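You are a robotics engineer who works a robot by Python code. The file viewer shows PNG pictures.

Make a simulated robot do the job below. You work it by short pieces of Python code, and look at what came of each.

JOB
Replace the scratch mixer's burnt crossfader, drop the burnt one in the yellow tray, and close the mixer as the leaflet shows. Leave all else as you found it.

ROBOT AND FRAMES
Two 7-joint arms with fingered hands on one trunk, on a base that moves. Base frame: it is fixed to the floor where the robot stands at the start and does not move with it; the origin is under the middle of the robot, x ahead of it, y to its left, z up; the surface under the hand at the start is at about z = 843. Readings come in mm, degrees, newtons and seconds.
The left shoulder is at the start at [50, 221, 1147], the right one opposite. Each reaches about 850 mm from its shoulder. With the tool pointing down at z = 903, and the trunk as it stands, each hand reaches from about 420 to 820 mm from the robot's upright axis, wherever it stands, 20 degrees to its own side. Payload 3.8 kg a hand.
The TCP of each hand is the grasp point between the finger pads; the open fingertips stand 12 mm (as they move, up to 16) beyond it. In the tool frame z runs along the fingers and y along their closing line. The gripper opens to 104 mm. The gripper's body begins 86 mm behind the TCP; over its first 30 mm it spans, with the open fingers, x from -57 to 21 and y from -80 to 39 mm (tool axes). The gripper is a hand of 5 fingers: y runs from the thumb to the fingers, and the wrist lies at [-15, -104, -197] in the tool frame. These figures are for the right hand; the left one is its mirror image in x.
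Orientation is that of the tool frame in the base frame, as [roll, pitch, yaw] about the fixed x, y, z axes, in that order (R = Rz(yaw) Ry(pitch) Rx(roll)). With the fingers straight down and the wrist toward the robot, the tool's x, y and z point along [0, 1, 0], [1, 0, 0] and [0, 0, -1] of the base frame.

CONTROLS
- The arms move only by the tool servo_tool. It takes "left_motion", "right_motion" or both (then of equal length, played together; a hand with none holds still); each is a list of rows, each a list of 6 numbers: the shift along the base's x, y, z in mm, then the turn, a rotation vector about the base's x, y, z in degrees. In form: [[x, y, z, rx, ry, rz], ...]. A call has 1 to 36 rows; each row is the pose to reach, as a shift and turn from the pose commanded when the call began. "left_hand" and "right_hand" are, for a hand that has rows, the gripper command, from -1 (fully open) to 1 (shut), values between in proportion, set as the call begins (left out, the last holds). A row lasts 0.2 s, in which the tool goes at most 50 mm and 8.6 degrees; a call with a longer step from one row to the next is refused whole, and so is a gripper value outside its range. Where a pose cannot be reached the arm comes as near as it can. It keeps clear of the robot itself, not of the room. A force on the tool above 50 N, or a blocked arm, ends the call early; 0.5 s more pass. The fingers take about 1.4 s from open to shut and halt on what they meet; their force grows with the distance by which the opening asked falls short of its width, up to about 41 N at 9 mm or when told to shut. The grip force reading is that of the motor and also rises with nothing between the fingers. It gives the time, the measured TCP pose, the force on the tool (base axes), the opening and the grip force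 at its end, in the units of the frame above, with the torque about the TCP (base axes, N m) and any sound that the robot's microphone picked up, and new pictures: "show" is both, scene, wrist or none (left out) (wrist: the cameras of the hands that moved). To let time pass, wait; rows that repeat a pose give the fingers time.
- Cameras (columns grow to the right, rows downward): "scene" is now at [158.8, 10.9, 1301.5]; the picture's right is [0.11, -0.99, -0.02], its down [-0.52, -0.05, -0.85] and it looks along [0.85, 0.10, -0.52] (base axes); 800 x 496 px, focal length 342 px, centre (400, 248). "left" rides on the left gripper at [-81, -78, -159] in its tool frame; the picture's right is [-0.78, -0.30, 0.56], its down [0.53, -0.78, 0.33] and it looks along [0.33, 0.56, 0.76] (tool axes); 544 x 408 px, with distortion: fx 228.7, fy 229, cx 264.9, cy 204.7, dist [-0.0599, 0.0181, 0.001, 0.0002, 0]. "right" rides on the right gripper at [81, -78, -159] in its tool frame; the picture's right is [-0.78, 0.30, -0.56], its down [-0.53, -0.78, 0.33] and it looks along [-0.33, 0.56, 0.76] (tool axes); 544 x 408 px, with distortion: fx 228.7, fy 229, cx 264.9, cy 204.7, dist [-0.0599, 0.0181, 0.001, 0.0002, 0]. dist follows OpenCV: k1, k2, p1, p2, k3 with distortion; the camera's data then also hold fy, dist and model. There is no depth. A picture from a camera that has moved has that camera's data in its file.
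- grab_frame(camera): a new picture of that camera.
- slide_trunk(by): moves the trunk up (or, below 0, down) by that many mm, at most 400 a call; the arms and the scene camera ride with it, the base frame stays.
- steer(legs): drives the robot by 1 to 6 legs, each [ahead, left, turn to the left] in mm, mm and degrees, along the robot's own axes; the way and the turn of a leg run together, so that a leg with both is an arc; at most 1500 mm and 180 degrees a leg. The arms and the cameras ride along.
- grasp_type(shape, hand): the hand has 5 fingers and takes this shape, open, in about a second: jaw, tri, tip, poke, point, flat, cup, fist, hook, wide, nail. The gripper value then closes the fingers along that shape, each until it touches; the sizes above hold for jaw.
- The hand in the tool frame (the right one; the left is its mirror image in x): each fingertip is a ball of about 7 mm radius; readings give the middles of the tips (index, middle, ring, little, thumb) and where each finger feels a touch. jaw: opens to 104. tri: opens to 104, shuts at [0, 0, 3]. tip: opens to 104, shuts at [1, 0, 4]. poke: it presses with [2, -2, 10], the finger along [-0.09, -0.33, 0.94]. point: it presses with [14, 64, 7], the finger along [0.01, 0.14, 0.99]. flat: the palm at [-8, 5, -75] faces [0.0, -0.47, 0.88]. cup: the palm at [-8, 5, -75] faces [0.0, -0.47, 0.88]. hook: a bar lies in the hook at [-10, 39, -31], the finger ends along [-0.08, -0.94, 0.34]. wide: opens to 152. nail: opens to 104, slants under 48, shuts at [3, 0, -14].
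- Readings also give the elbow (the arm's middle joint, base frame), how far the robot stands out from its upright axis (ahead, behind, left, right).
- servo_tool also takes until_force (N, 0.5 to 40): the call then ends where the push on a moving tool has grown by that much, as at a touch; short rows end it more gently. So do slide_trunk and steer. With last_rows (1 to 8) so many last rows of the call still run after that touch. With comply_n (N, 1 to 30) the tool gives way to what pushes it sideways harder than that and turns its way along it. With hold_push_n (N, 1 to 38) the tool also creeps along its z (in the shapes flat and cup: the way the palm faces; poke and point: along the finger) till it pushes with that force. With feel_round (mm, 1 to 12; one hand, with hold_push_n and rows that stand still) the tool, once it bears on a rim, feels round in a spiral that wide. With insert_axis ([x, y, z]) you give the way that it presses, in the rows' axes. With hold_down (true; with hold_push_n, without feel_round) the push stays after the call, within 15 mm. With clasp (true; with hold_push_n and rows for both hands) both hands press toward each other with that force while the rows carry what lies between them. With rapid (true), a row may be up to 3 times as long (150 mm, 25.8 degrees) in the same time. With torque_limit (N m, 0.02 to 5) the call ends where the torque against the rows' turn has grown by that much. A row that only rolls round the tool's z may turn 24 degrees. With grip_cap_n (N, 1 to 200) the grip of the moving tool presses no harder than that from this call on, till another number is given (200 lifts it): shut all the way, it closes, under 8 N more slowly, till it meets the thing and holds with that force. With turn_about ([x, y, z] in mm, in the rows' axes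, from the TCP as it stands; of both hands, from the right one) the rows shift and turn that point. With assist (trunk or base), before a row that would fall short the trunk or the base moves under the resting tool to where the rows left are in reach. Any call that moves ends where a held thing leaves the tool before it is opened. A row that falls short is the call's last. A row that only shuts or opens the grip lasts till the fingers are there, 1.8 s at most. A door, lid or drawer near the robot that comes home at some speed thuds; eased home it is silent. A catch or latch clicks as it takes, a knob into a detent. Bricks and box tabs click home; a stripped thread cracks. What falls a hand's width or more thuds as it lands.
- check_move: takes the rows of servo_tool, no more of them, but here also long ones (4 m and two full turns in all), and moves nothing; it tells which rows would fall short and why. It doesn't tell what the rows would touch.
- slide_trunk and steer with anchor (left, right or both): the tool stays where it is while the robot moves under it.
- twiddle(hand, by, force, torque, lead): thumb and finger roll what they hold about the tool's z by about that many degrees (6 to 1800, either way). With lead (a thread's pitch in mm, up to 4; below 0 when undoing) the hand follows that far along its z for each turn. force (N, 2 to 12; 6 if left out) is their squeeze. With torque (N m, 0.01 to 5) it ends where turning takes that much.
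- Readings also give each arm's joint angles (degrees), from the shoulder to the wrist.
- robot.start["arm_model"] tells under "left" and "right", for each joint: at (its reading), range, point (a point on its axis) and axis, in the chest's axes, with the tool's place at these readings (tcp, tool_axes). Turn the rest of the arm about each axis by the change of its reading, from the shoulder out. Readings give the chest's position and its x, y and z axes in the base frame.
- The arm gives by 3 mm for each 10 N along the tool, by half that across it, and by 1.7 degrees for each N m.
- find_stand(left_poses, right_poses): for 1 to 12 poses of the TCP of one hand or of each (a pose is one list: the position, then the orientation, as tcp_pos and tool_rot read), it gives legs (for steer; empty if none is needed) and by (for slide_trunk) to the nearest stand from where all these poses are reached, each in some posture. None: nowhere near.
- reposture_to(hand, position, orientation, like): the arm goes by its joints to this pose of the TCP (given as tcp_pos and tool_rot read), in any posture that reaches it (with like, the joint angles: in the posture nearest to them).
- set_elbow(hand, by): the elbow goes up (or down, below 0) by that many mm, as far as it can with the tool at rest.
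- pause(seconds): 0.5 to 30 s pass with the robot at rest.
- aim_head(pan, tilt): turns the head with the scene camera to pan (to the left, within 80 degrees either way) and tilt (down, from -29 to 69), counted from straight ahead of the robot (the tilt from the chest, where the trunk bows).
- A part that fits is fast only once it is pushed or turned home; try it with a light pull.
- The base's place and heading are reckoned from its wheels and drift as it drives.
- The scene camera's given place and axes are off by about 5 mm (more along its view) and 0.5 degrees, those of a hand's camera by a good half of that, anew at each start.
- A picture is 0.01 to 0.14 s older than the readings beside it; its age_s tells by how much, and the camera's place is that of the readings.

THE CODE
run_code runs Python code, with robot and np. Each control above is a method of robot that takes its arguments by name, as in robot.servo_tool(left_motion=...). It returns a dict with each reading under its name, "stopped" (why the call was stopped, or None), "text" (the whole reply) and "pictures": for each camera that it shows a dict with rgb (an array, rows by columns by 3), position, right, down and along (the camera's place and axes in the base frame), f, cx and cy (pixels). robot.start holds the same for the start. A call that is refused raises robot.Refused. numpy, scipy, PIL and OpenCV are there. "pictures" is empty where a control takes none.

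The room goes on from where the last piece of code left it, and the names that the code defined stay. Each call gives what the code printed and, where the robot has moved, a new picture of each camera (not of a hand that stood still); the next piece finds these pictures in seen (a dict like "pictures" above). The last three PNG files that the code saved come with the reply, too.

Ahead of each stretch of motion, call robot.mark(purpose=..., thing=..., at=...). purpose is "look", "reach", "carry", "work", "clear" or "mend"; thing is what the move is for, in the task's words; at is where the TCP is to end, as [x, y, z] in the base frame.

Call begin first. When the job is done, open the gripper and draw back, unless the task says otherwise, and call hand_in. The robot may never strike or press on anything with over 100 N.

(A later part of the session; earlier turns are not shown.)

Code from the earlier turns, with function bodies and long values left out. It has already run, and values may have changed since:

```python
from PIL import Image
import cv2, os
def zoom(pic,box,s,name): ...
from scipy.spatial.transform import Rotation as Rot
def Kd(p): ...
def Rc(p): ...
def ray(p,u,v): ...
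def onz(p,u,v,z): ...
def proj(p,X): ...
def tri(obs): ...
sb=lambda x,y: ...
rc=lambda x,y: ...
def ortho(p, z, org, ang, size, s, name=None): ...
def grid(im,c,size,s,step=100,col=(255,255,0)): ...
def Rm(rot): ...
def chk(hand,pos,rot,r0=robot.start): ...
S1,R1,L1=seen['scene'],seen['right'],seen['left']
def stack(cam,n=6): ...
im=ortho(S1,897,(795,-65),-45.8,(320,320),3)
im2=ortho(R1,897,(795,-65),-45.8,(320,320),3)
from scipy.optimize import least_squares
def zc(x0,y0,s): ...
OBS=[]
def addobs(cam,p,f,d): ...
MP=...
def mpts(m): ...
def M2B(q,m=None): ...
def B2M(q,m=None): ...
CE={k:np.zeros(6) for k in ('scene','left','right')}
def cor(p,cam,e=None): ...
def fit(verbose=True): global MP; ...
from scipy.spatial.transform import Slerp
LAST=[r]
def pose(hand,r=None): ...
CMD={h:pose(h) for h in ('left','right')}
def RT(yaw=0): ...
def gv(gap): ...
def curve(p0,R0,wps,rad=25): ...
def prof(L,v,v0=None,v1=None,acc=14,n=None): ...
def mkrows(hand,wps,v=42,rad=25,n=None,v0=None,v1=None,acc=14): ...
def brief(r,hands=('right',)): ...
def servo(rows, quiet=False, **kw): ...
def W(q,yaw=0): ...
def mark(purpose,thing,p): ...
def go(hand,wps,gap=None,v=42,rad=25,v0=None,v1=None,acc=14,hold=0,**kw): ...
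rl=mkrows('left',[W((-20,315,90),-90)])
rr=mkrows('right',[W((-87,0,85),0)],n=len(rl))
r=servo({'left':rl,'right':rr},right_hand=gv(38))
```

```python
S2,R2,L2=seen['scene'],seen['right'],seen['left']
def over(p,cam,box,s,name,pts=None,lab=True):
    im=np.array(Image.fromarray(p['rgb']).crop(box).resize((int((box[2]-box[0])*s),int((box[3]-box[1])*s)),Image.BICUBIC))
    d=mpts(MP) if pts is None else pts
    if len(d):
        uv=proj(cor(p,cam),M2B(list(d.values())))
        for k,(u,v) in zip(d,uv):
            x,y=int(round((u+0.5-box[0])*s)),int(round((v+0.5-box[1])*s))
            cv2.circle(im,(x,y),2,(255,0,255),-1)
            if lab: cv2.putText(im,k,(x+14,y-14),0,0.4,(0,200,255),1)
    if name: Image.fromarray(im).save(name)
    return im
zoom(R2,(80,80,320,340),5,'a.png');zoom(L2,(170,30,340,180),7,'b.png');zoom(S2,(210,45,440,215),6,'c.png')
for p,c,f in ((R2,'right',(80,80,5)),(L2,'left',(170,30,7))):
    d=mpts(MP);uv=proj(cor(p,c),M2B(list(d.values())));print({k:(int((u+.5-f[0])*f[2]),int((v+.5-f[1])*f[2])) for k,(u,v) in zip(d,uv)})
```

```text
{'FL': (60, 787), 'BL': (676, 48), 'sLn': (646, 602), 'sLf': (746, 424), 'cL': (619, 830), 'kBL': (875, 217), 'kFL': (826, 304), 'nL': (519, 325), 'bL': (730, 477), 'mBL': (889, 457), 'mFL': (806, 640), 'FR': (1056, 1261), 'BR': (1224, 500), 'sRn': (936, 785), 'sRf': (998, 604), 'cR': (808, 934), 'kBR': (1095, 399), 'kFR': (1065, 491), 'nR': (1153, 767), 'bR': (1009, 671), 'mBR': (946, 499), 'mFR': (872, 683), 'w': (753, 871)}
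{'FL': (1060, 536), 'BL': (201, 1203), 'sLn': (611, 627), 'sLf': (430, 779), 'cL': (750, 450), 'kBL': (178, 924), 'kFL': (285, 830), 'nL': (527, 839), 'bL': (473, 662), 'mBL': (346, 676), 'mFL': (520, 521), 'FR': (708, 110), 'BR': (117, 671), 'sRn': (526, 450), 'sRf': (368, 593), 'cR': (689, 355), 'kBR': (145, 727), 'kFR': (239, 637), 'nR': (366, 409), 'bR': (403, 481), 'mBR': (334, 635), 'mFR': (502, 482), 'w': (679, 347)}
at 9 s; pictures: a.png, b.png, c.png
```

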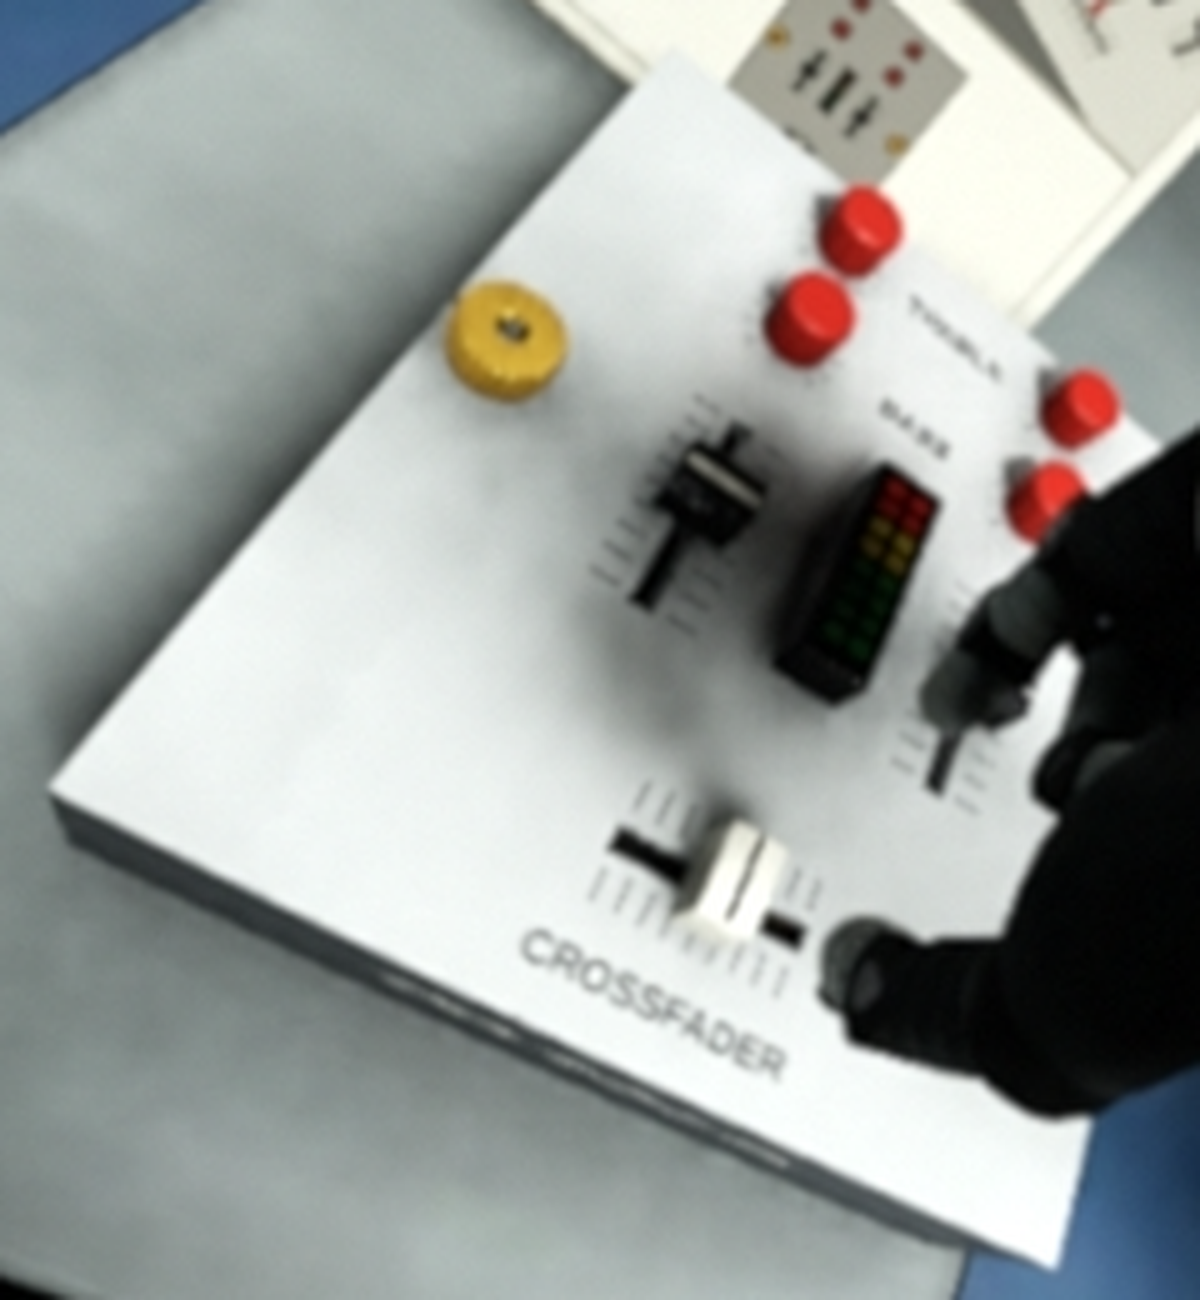

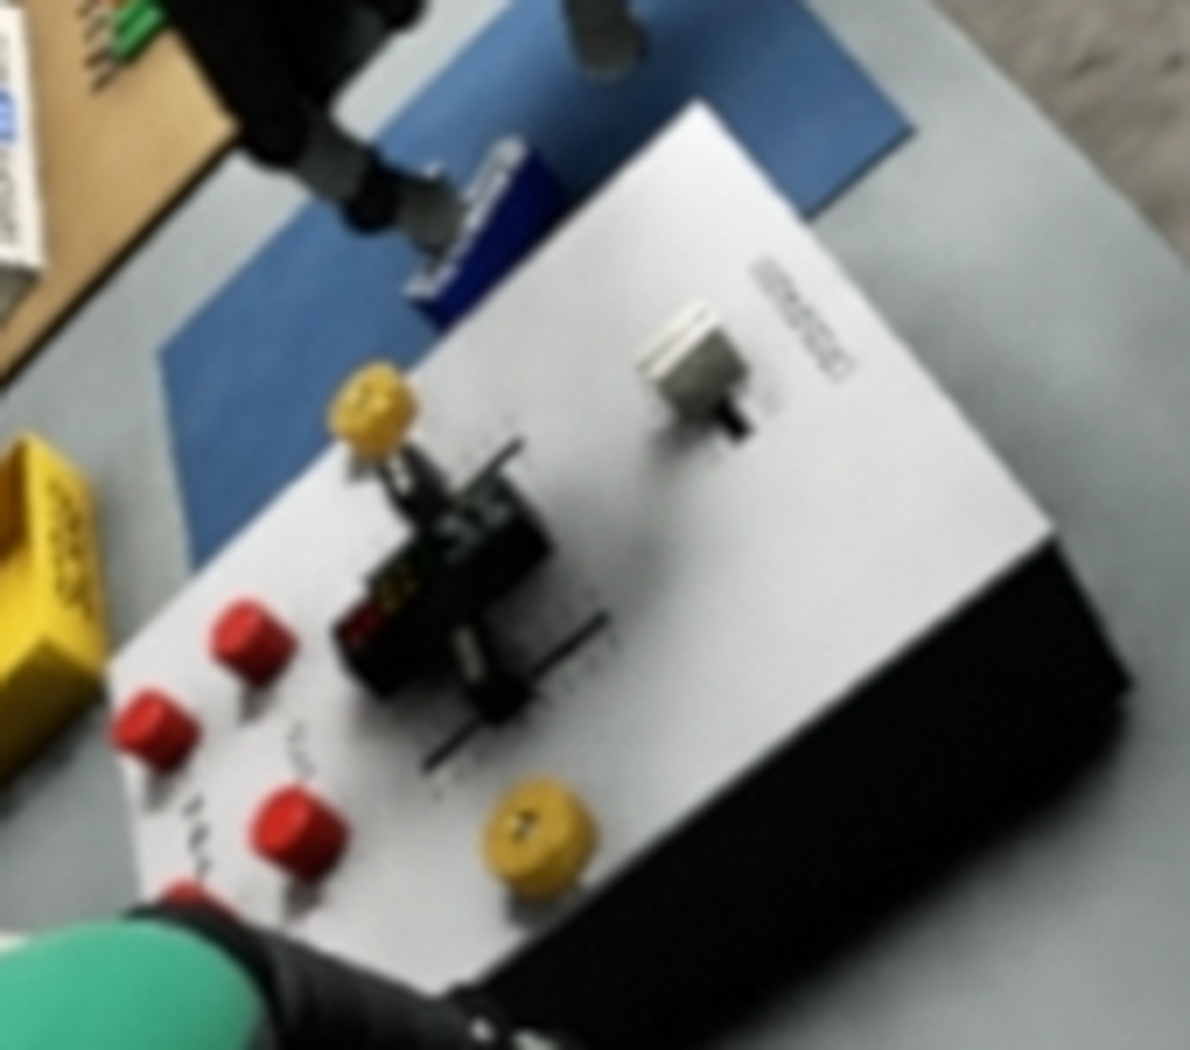

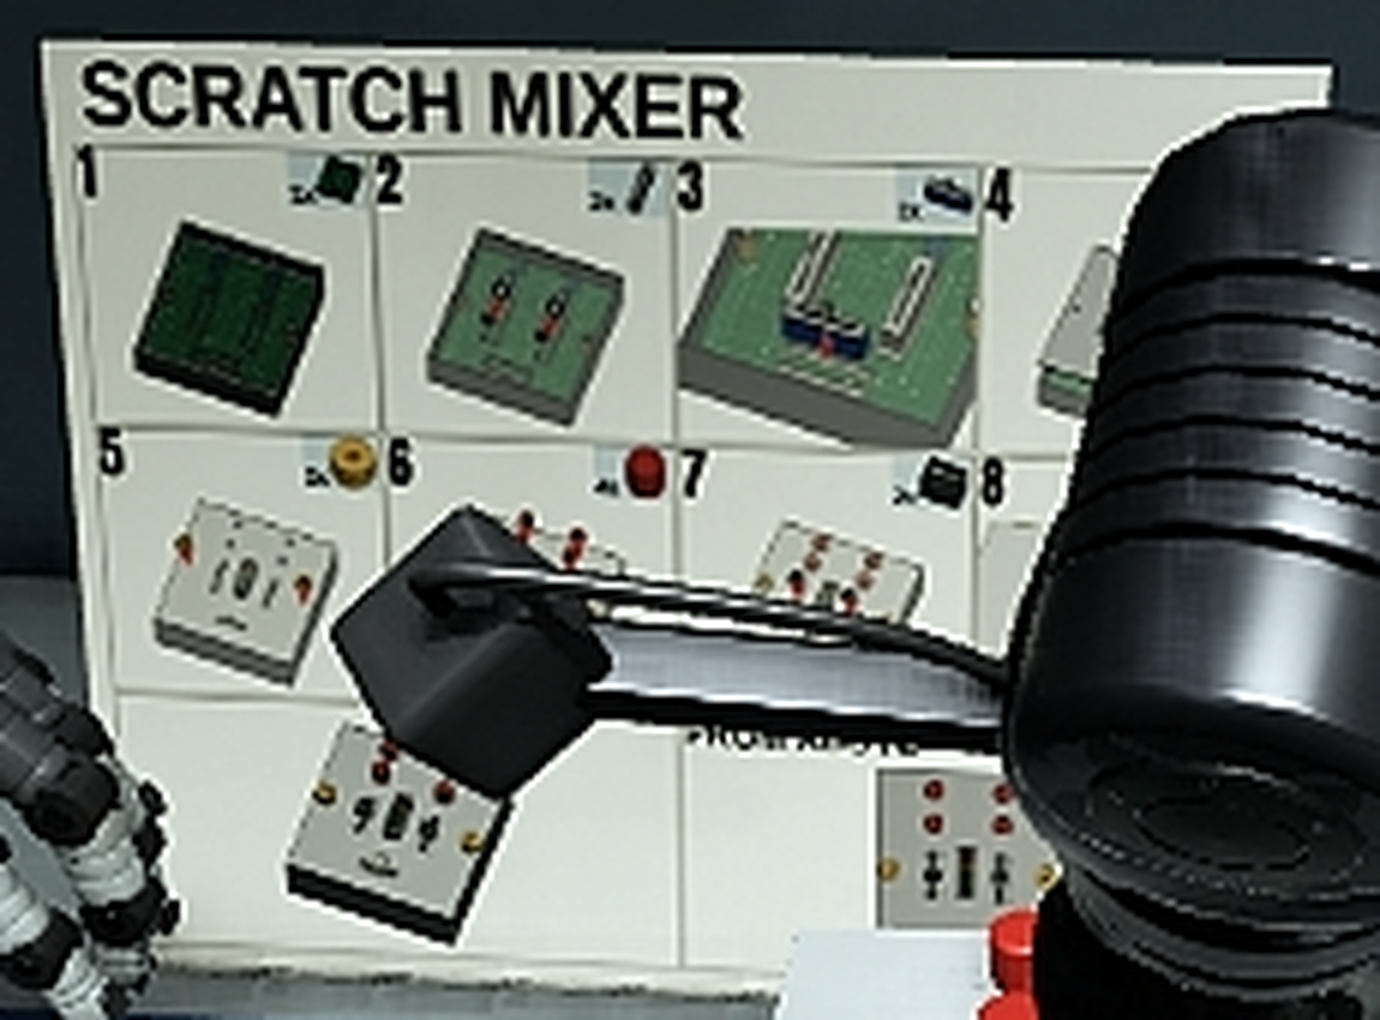

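```python
addobs('right',R2,zc(80,80,5),dict(FL=(49,790),FR=(1056,1270),BL=(668,49),sLn=(641,606),sLf=(739,428),cL=(615,838),cR=(802,939),sRn=(932,792),kBL=(868,219),kFL=(818,306),kBR=(1088,399),nL=(511,327),bL=(723,480),mBL=(885,462),mBR=(942,502),mFR=(868,688),w=(746,877)))
addobs('left',L2,zc(170,30,7),dict(FL=(1054,526),FR=(699,99),BR=(107,663),sLn=(607,617),sLf=(425,771),sRn=(521,440),cL=(743,438),kFL=(279,819),kFR=(234,629),kBR=(139,719),nL=(521,826),bL=(468,653),w=(674,337)))
def fit(verbose=True):
    global MP
    keys=list(MP);cams=list(CE);n0=len(keys)+18
    x0=np.r_[[MP[k] for k in keys],np.concatenate([CE[c] for c in cams]),np.zeros(6*len(OBS))]
    def un(x): return dict(zip(keys,x)),{c:x[len(keys)+6*i:len(keys)+6*i+6] for i,c in enumerate(cams)}
    def res(x):
        m,ce=un(x);d=mpts(m);o=[]
        for i,(cam,p,ob) in enumerate(OBS):
            e=x[n0+6*i:n0+6*i+6]
            q=cor(p,cam,ce[cam]+e);uv=proj(q,M2B([d[k] for k in ob],m));o.append((uv-np.array(list(ob.values()))).ravel()/0.4)
            o.append(e/np.array([.4,.4,.4,.07,.07,.07]))
        o.append(ce['scene']/np.array([3,3,5,.4,.4,.4]))
        for c in ('left','right'):o.append(ce[c]/np.array([1.7,1.7,2.5,.25,.25,.25]))
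        return np.concatenate(o)
    s=least_squares(res,x0,loss='soft_l1');m,ce=un(s.x);MP=m;CE.update(ce)
    sd=np.sqrt(np.diag(np.linalg.inv(s.jac.T@s.jac)))
    if verbose:
        print({k:(round(float(v),2),round(float(e),2)) for (k,v),e in zip(m.items(),sd)});print({k:np.round(v,2).tolist() for k,v in ce.items()});print('rms px',np.sqrt(np.mean(s.fun**2))*0.4)
        print(np.round(s.x[n0:].reshape(-1,6),2).tolist())
fit()
brief(LAST[0],('left','right'))
p,R=pose('right');tips=p+R.apply(np.array(LAST[0]['right_fingertips']))
d={'i':B2M(tips[0]),'t':B2M(tips[4]),'m':B2M(tips[1])}
over(R2,'right',(220,170,330,310),8,'a.png',d);over(L2,'left',(200,0,300,100),8,'b.png',d);over(S2,'scene',(370,200,450,300),8,'c.png',d);
```

```text
{'X': (757.69, 1.16), 'Y': (-63.36, 1.09), 'Z': (903.36, 2.23), 'yaw': (-45.18, 0.18), 'a': (129.56, 0.69), 'b': (119.77, 0.6), 'xs0': (-35.08, 0.38), 'xs1': (27.16, 0.4), 'yf': (45.08, 0.23), 'xc': (-86.97, 0.53), 'lc': (25.78, 0.23), 'xk1': (63.97, 0.58), 'xk2': (105.84, 0.75), 'hk': (17.28, 0.44), 'yn': (104.27, 0.53), 'xn': (1.46, 0.55), 'hs': (12.93, 0.64), 'xb': (-3.81, 0.48), 'hb': (18.17, 0.49), 'yw': (0.01, 0.3), 'hw': (18.54, 0.55), 'xm0': (-30.1, 0.5), 'xm1': (32.47, 0.58), 'wm': (9.95, 0.18), 'hm': (17.61, 0.51)}
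{'scene': [2.71, -5.63, 1.0, -0.5, -0.21, -0.35], 'left': [-0.04, -0.42, 3.24, -0.2, 0.07, -0.26], 'right': [0.19, 3.87, -1.32, -0.23, -0.14, 0.08]}
rms px 0.2983446318371236
[[0.04, -0.05, 0.01, -0.01, -0.01, -0.01], [-0.25, 0.23, -0.21, -0.04, -0.1, -0.02], [-0.13, -0.08, -0.03, 0.01, -0.03, -0.04], [0.26, -0.12, 0.17, 0.02, 0.06, 0.03], [0.13, 0.06, 0.08, -0.03, 0.04, 0.02]]
t8.8 left M[-19.4 315.4  89.9] rot[ -0.2   0.3 -90. ] dcmd[-1.3 -0.1 -0.2] F[-0.8 -0.4 -0.2] T[-0.01, -0.01, 0.04] gap103.8 ff0.0 
t8.8 right M[-87.2   2.2  84.8] rot[-0.2  0.2 -0. ] dcmd[-0.9  1.5 -0.3] F[ 0.7 -0.3  0.5] T[-0.02, 0.01, -0.03] gap35.5 ff0.0 
   | left joints allow a turn about the tool's z of: [40.0, -250.0]
   | right joints allow a turn about the tool's z of: [300.0, -60.0]
at 9 s; pictures: a.png, b.png, c.png
```

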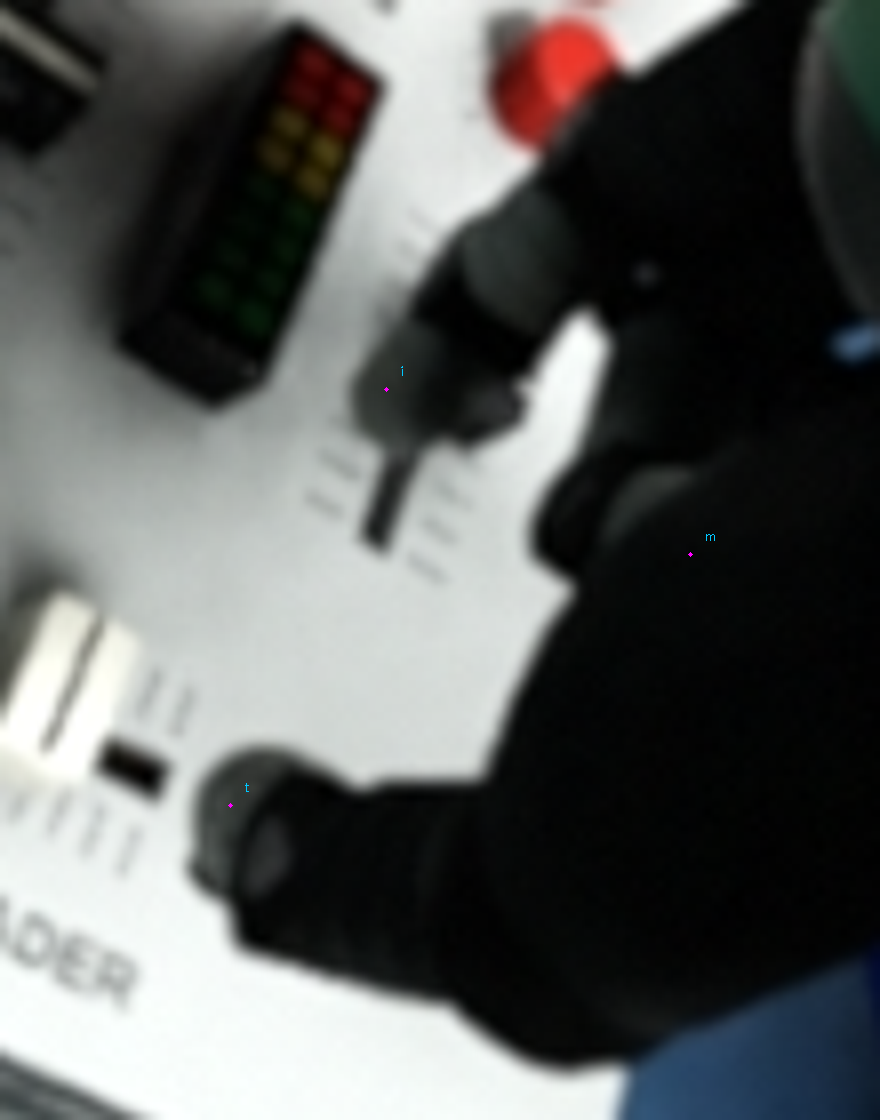

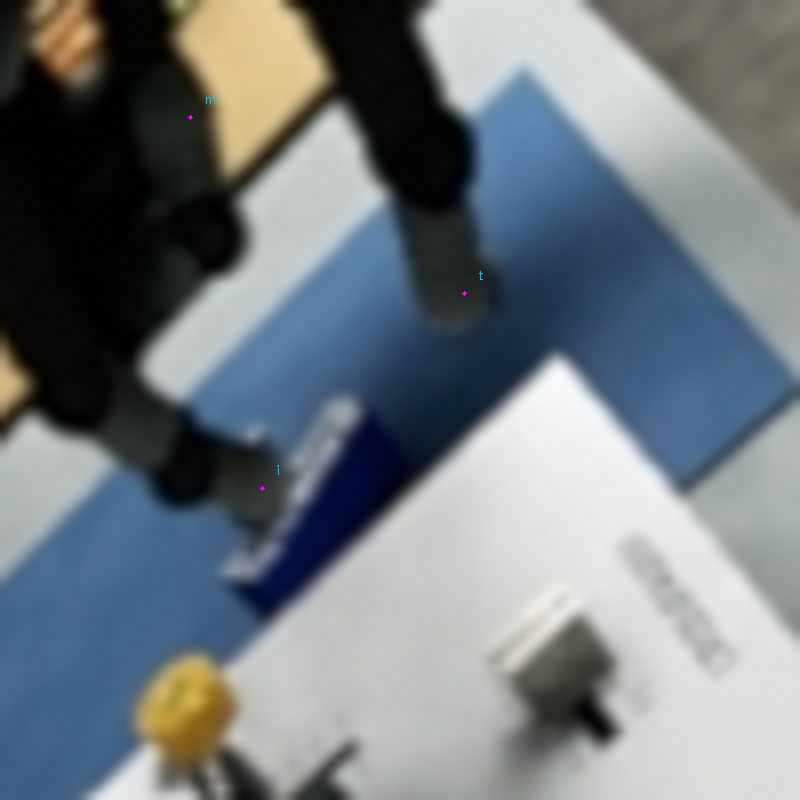

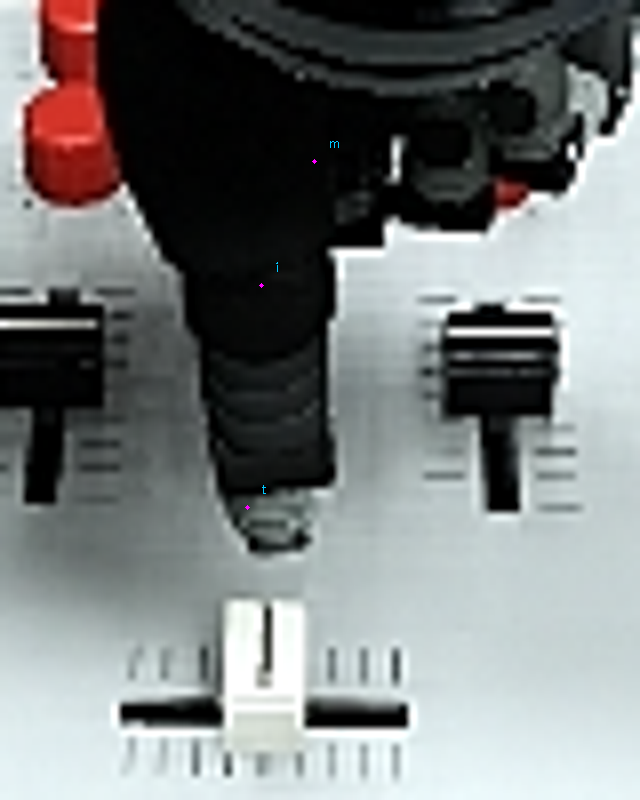

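```python
TOBS=[] # (obs index, base point, uv, sigma)
p,R=pose('right');ti=p+R.apply([0,25.6,3.9]);tt=p+R.apply([0.3,-26,3.5])
TOBS+=[(3,tt,zc(220,170,8)(268,822),0.8),(3,ti,zc(220,170,8)(414,384),0.8),(4,tt,zc(200,0,8)(452,295),0.8),(4,ti,zc(200,0,8)(250,485),1.2),(0,tt,zc(370,200,8)(272,507),0.8)]
def fit(verbose=True):
    global MP
    keys=list(MP);cams=list(CE);n0=len(keys)+18
    x0=np.r_[[MP[k] for k in keys],np.concatenate([CE[c] for c in cams]),np.zeros(6*len(OBS))]
    def un(x): return dict(zip(keys,x)),{c:x[len(keys)+6*i:len(keys)+6*i+6] for i,c in enumerate(cams)}
    def res(x):
        m,ce=un(x);d=mpts(m);o=[];Q=[]
        for i,(cam,p,ob) in enumerate(OBS):
            e=x[n0+6*i:n0+6*i+6]
            q=cor(p,cam,ce[cam]+e);Q.append(q);uv=proj(q,M2B([d[k] for k in ob],m));o.append((uv-np.array(list(ob.values()))).ravel()/0.4)
            o.append(e/np.array([.4,.4,.4,.07,.07,.07]))
        o.append(ce['scene']/np.array([3,3,5,.4,.4,.4]))
        for c in ('left','right'):o.append(ce[c]/np.array([1.7,1.7,2.5,.25,.25,.25]))
        for i,X,uv,sg in TOBS:o.append((proj(Q[i],X)[0]-uv)/sg)
        return np.concatenate(o)
    s=least_squares(res,x0,loss='soft_l1');m,ce=un(s.x);MP=m;CE.update(ce)
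    sd=np.sqrt(np.diag(np.linalg.inv(s.jac.T@s.jac)))
    if verbose:
        print({k:(round(float(v),2),round(float(e),2)) for (k,v),e in zip(m.items(),sd)});print({k:np.round(v,2).tolist() for k,v in ce.items()});print('rms px',np.sqrt(np.mean(s.fun**2))*0.4)
        print(np.round(s.x[n0:].reshape(-1,6),2).tolist());print(s.fun[-2*len(TOBS):])
fit();brief(LAST[0],('left','right'))
```

```text
{'X': (758.51, 0.66), 'Y': (-60.68, 0.87), 'Z': (903.39, 1.15), 'yaw': (-45.41, 0.16), 'a': (128.45, 0.55), 'b': (118.8, 0.48), 'xs0': (-34.77, 0.36), 'xs1': (26.96, 0.39), 'yf': (44.72, 0.19), 'xc': (-86.23, 0.46), 'lc': (25.58, 0.21), 'xk1': (63.41, 0.53), 'xk2': (104.92, 0.66), 'hk': (17.21, 0.44), 'yn': (103.46, 0.43), 'xn': (1.43, 0.53), 'hs': (12.93, 0.62), 'xb': (-3.76, 0.48), 'hb': (18.04, 0.48), 'yw': (-0.01, 0.29), 'hw': (18.39, 0.54), 'xm0': (-29.84, 0.49), 'xm1': (32.21, 0.57), 'wm': (9.86, 0.17), 'hm': (17.48, 0.5)}
{'scene': [-0.53, -5.48, 4.29, -0.58, -0.13, -0.18], 'left': [-0.39, 0.79, 5.48, -0.08, 0.12, -0.06], 'right': [-3.14, 2.74, -0.35, -0.36, -0.06, 0.23]}
rms px 0.3246023479384621
[[-0.01, -0.05, 0.02, -0.01, -0.0, -0.0], [-0.45, 0.14, -0.18, -0.03, -0.23, -0.02], [-0.34, 0.08, 0.06, -0.0, -0.06, -0.03], [0.26, -0.05, 0.17, 0.01, 0.14, 0.03], [0.3, -0.04, -0.0, -0.0, 0.09, 0.03]]
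[-1.5 -0.7 -1.5  1.6  0.1 -2.   0.3 -0.4 -0.8 -0.6]
t8.8 left M[-19.3 312.8  89.9] rot[ -0.2   0.3 -89.8] dcmd[-1.3 -0.1 -0.2] F[-0.8 -0.4 -0.2] T[-0.01, -0.01, 0.04] gap103.8 ff0.0 
t8.8 right M[-85.9  -0.6  84.8] rot[-0.2  0.2  0.2] dcmd[-0.9  1.5 -0.3] F[ 0.7 -0.3  0.5] T[-0.02, 0.01, -0.03] gap35.5 ff0.0 
   | left joints allow a turn about the tool's z of: [40.0, -250.0]
   | right joints allow a turn about the tool's z of: [300.0, -60.0]
at 9 s; pictures: none, as the robot has not moved
```

```python
def peek(p3=None,hand='right',extra=None,name='v.png',pics=None,sz=(110,60,60),cams=('right','scene','left')):
    pics=pics or {c:robot.grab_frame(camera=c)['pictures'][c] for c in cams}
    p,R=pose(hand);c=p if p3 is None else M2B(p3);ims=[]
    for cam,w in zip(cams,sz):
        uv=proj(cor(pics[cam],cam),c)[0];box=(int(uv[0]-w/2),int(uv[1]-w/2),int(uv[0]-w/2)+w,int(uv[1]-w/2)+w)
        im=over(pics[cam],cam,box,660/w,None,extra or {});im=cv2.resize(im,(660,660))
        im=(255*(im/255.)**0.75).astype('u1');ims.append(im);print(cam,'box',box,'s',660/w)
    Image.fromarray(np.hstack(ims)).save(name);return pics
mark("reach","white crossfader cap",M2B((-86,0,16.5)))
r=go('right',[W((-85.6,-1.0,17))],v=25,v1=3,acc=8)
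PK=peek(extra={'w':mpts(MP)['w'],'tcp':B2M(pose('right')[0])})
```

```text
t10.2 right M[-87.2  -2.2  16.9] rot[-0.2  0.1  0.2] dcmd[-1.6 -1.2 -0.1] F[0.4 0.  0.3] T[-0.01, -0.01, -0.02] gap35.5 ff0.1 
   | right joints allow a turn about the tool's z of: [300.0, -60.0]
right box (210, 187, 320, 297) s 6.0
scene box (374, 251, 434, 311) s 11.0
left box (237, 48, 297, 108) s 11.0
at 10 s; pictures: scene, right, v.png
```

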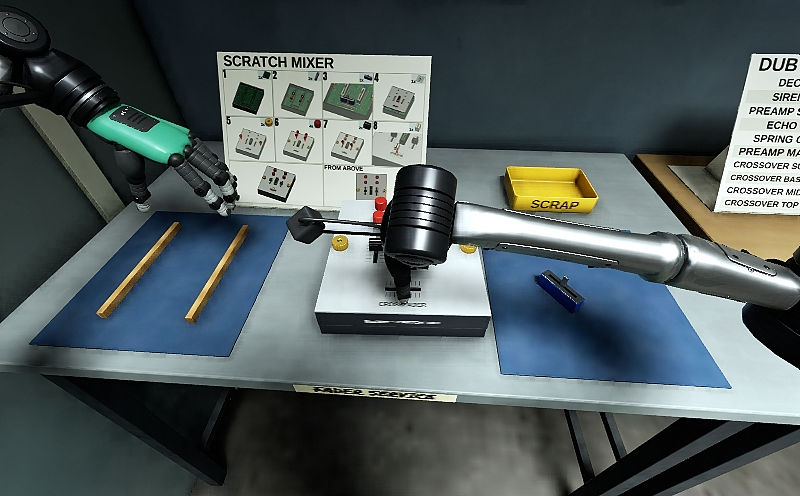

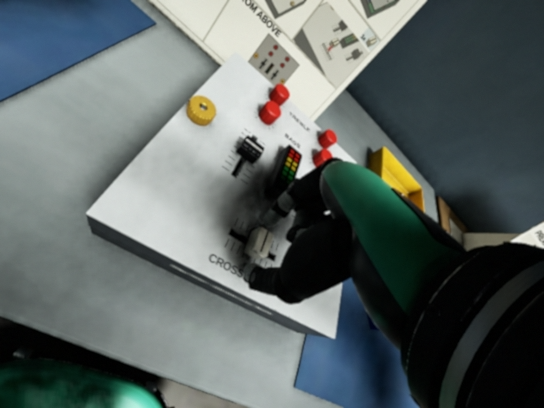

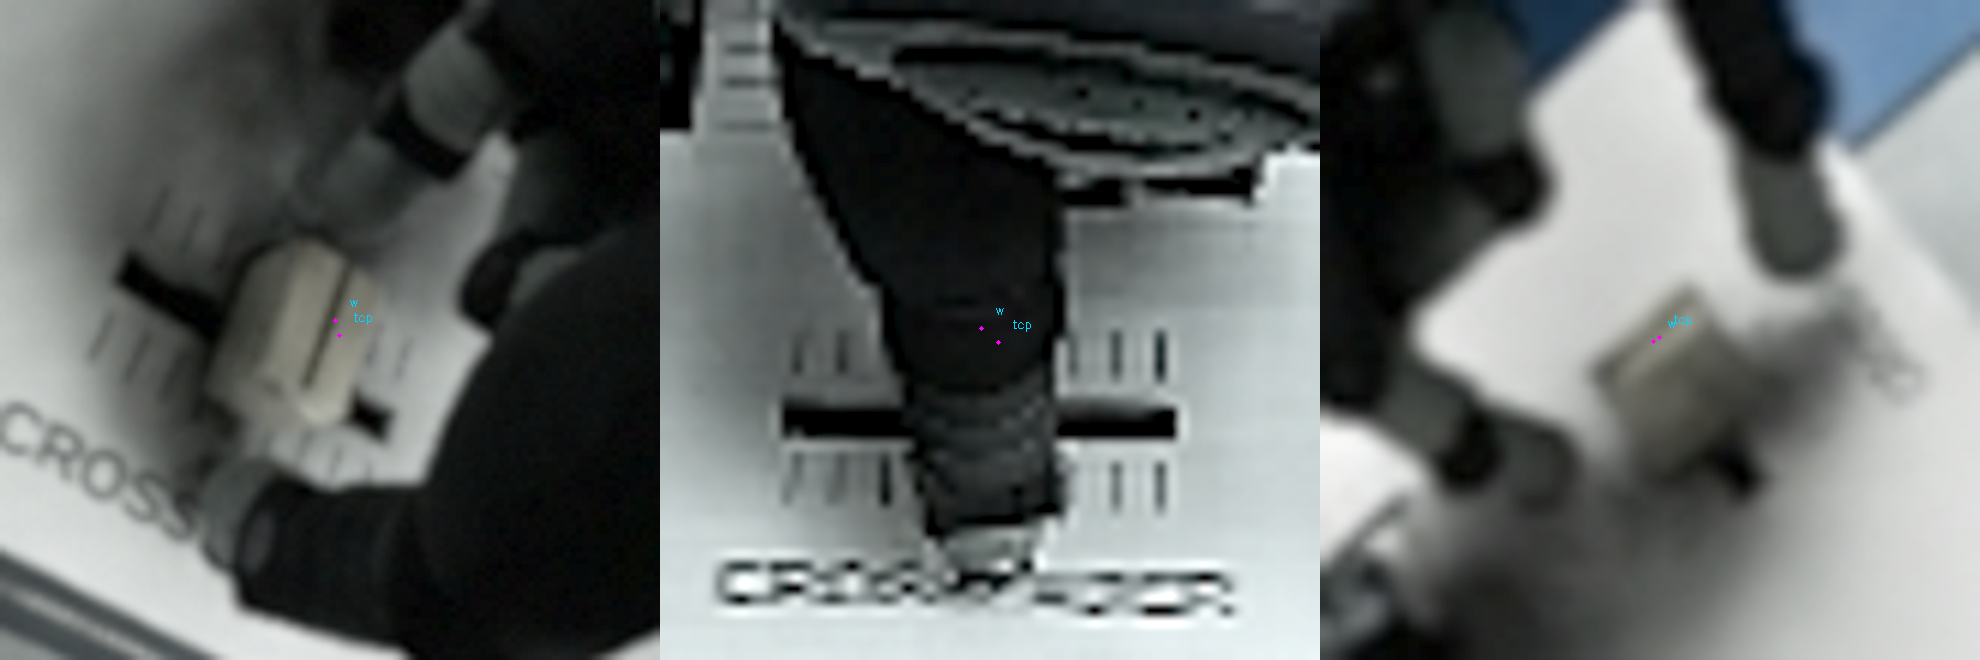

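```python
R3=PK['right']
def MV(d): return Rot.from_euler('z',MP['yaw'],degrees=True).apply(np.array(d,float))
def rel(hand,ds,**kw):
    return servo({hand:[[float(x) for x in np.r_[MV(d[:3]),MV(d[3:]) if len(d)>3 else np.zeros(3)]] for d in ds]},**kw)
REC={}
mark("work","white crossfader cap",M2B((-86,0,50)))
r=rel('right',[(0.6,1.2,-0.3)]*4,right_hand=1,grip_cap_n=22)
print(r['right_fingertips'])
REC['w']=dict(g=B2M(pose('right')[0]),gc=B2M(CMD['right'][0]),gap=r['right_finger_gap'],tips=r['right_fingertips'])
PK=peek(extra={'w':mpts(MP)['w'],'tcp':B2M(pose('right')[0])})
```

```text
t11.5 right M[-86.3  -0.8  17.8] rot[-0.2  0.1  0.2] dcmd[-1.3 -1.   1.1] F[-0.6  0.3  0.3] T[0.01, 0.02, 0.02] gap18.4 ff22.3 
   | left_mean force: [-0.16, 0.1, -0.1]
   | right_mean force: [0.13, -0.01, 0.0]
   | right_touch: [[0.1, 10.7, 3.8], -, -, -, [0.0, -11.4, 3.2]]
   | right joints allow a turn about the tool's z of: [300.0, -60.0]
[[0.5, 14.8, 3.9], [-9.3, -3.5, -49.0], [-24.8, -7.8, -57.9], [-36.3, -7.8, -64.2], [-0.6, -15.9, 1.3]]
right box (210, 187, 320, 297) s 6.0
scene box (373, 250, 433, 310) s 11.0
left box (236, 48, 296, 108) s 11.0
at 11 s; pictures: scene, right, v.png
```

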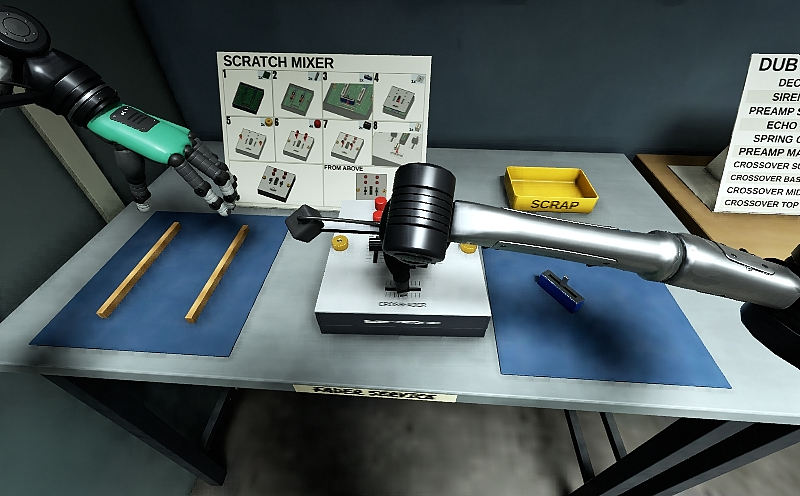

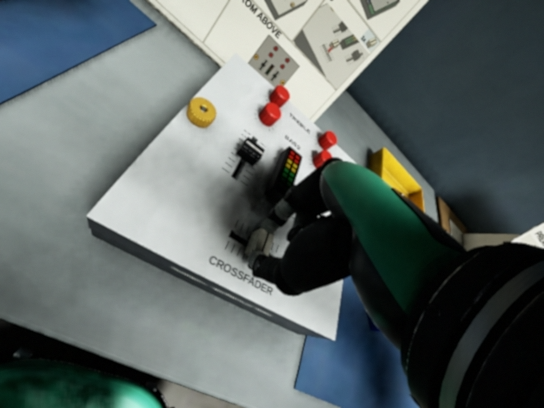

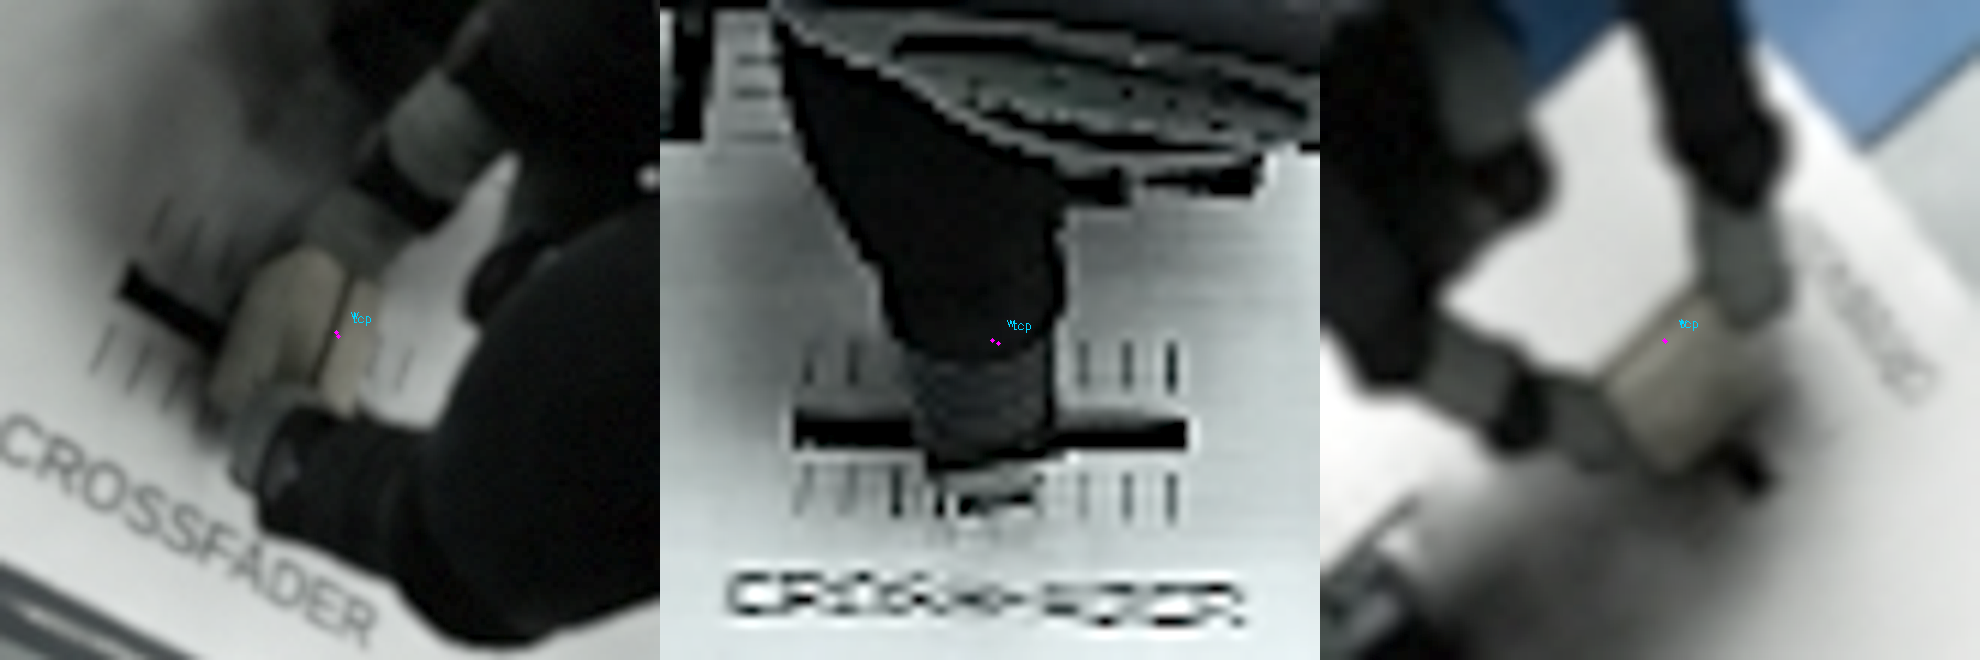

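```python
GP={'w':PK}
r=rel('right',[(0,0,z) for z in (2,4,7,10,14,19,24,29)],until_force=12)
PK=peek(p3=(-86,0,25))
```

```text
t13.4 right M[-85.5   1.4  46.6] rot[-0.2  0.1  0.2] dcmd[-0.5  1.2  0.9] F[ 0.  -0.1 -0.5] T[-0.01, 0.01, 0.0] gap16.2 ff21.5 
   | right_touch: [[1.4, 10.3, 4.5], -, -, -, [-0.2, -11.6, 3.2]]
   | right joints allow a turn about the tool's z of: [300.0, -60.0]
right box (199, 192, 309, 302) s 6.0
scene box (372, 247, 432, 307) s 11.0
left box (234, 45, 294, 105) s 11.0
at 13 s; pictures: scene, right, v.png
```

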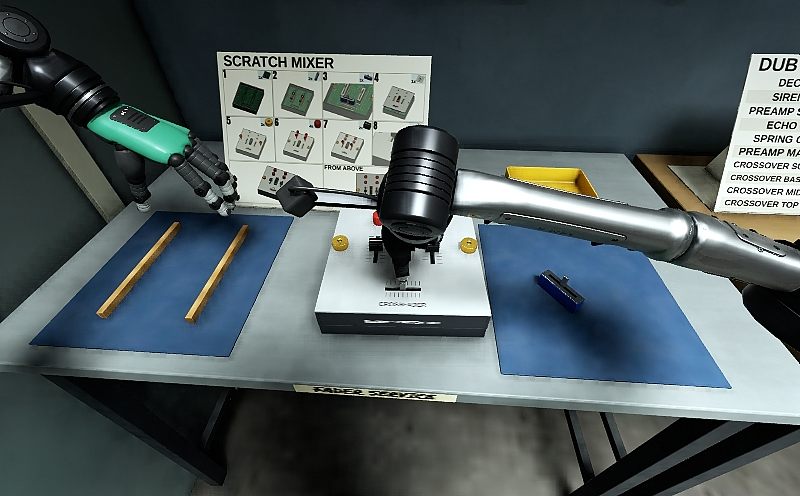

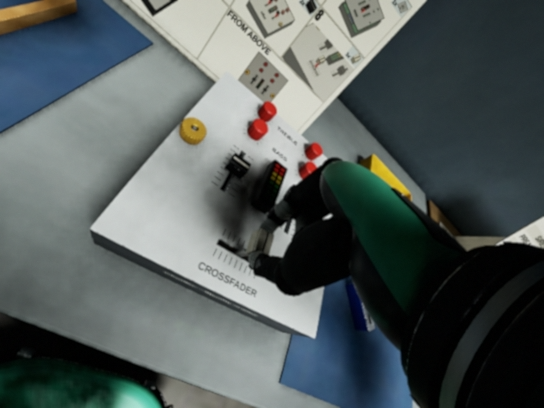

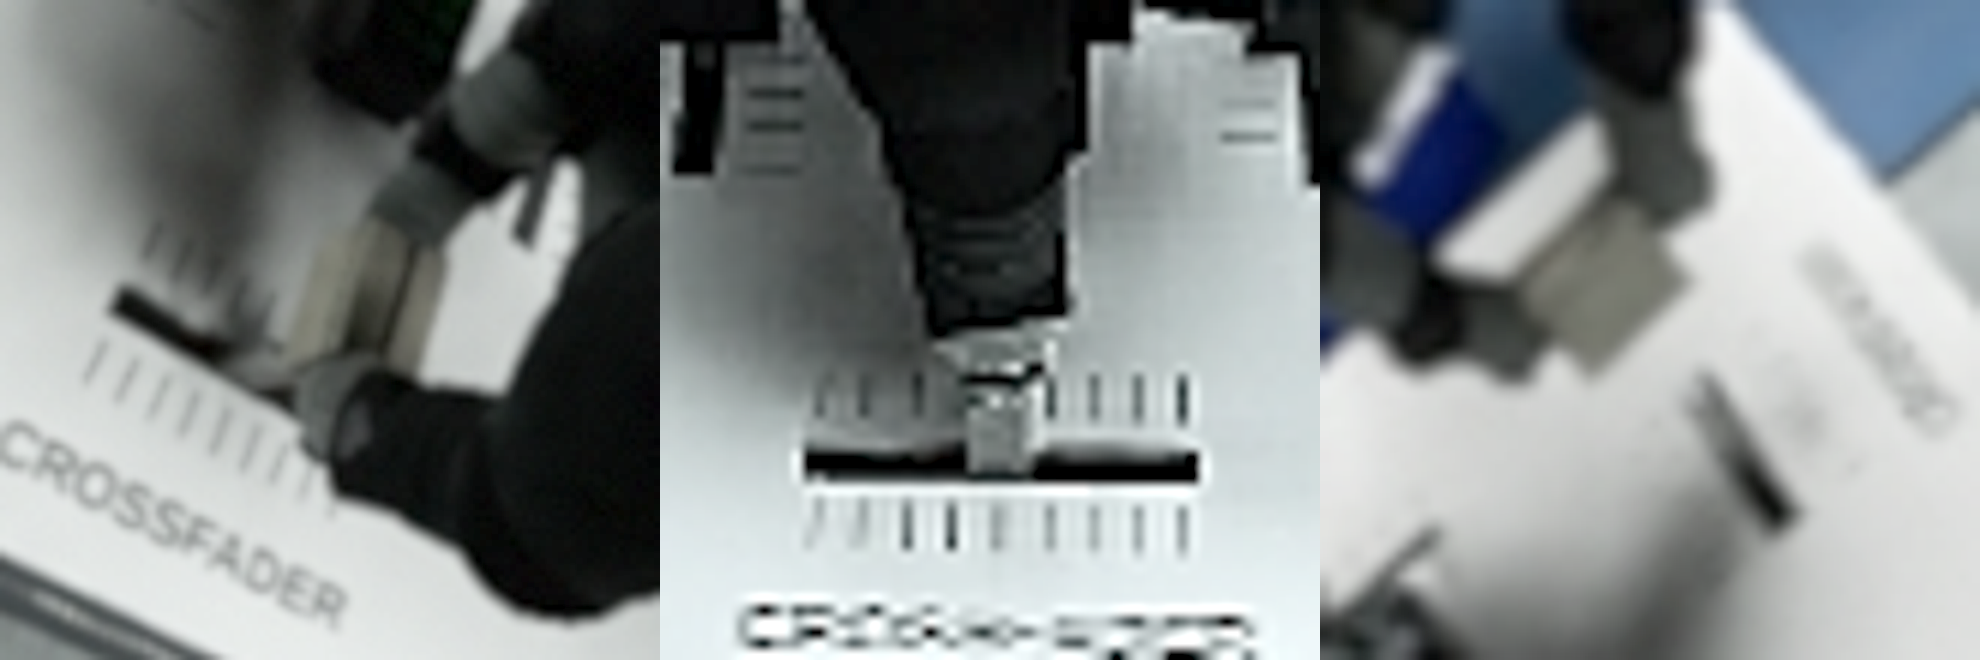

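```python
def morth(p,cam,z,c,size,s,name=None,step=50):
    o=M2B((c[0],c[1],z));im=ortho(cor(p,cam),o[2],o[:2],MP['yaw'],size,s)
    if step: im=grid(im,c,size,s,step)
    if name: Image.fromarray(im).save(name)
    return im
def mtri(obs):
    X,e=tri([(cor(p,c),u,v) for c,p,(u,v) in obs]);return B2M(X),e
def monz(cam,p,uv,z): return B2M(onz(cor(p,cam),*uv,z+MP['Z']))
f=zc(300,185,5);g=zc(0,50,5);h=zc(170,30,7)
print('mat corner',mtri([('scene',S1,f(891,197)),('right',R1,g(1183,577)),('left',L2,h(158,352))]))
print('lever',mtri([('scene',S1,f(1332,459)),('right',R1,g(1274,1020)),('left',L2,h(432,170))]))
for n,a,b in (('c1',(1203,441),(1213,936)),('c2',(1245,424),(1255,936)),('c3',(1425,573),(1277,1121)),('c4',(1382,594),(1232,1126)),('bot',(1360,645),(1209,1130))):
    print(n,mtri([('scene',S1,f(*a)),('right',R1,g(*b))]))
morth(S2,'scene',-59,(20,-280),(420,560),2,'a.png')
morth(S2,'scene',-59,(20,380),(500,500),2,'b.png');
```

```text
mat corner (array([  36.9, -125.8,   46.3]), [20.7, 11.1, 10.1])
lever (array([ -44.9, -250.4,  -12.7]), [0.8, 0.7, 0.7])
c1 (array([ -19.5, -223.2,  -32.4]), [0.4, 0.4])
c2 (array([  -8.1, -241.1,  -36.1]), [0.3, 0.3])
c3 (array([ -69.2, -278. ,  -35.8]), [0.2, 0.2])
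c4 (array([ -80.6, -259.5,  -32. ]), [0.0, 0.0])
bot (array([ -75.9, -265.8,  -64.1]), [0.2, 0.2])
at 13 s; pictures: a.png, b.png
```

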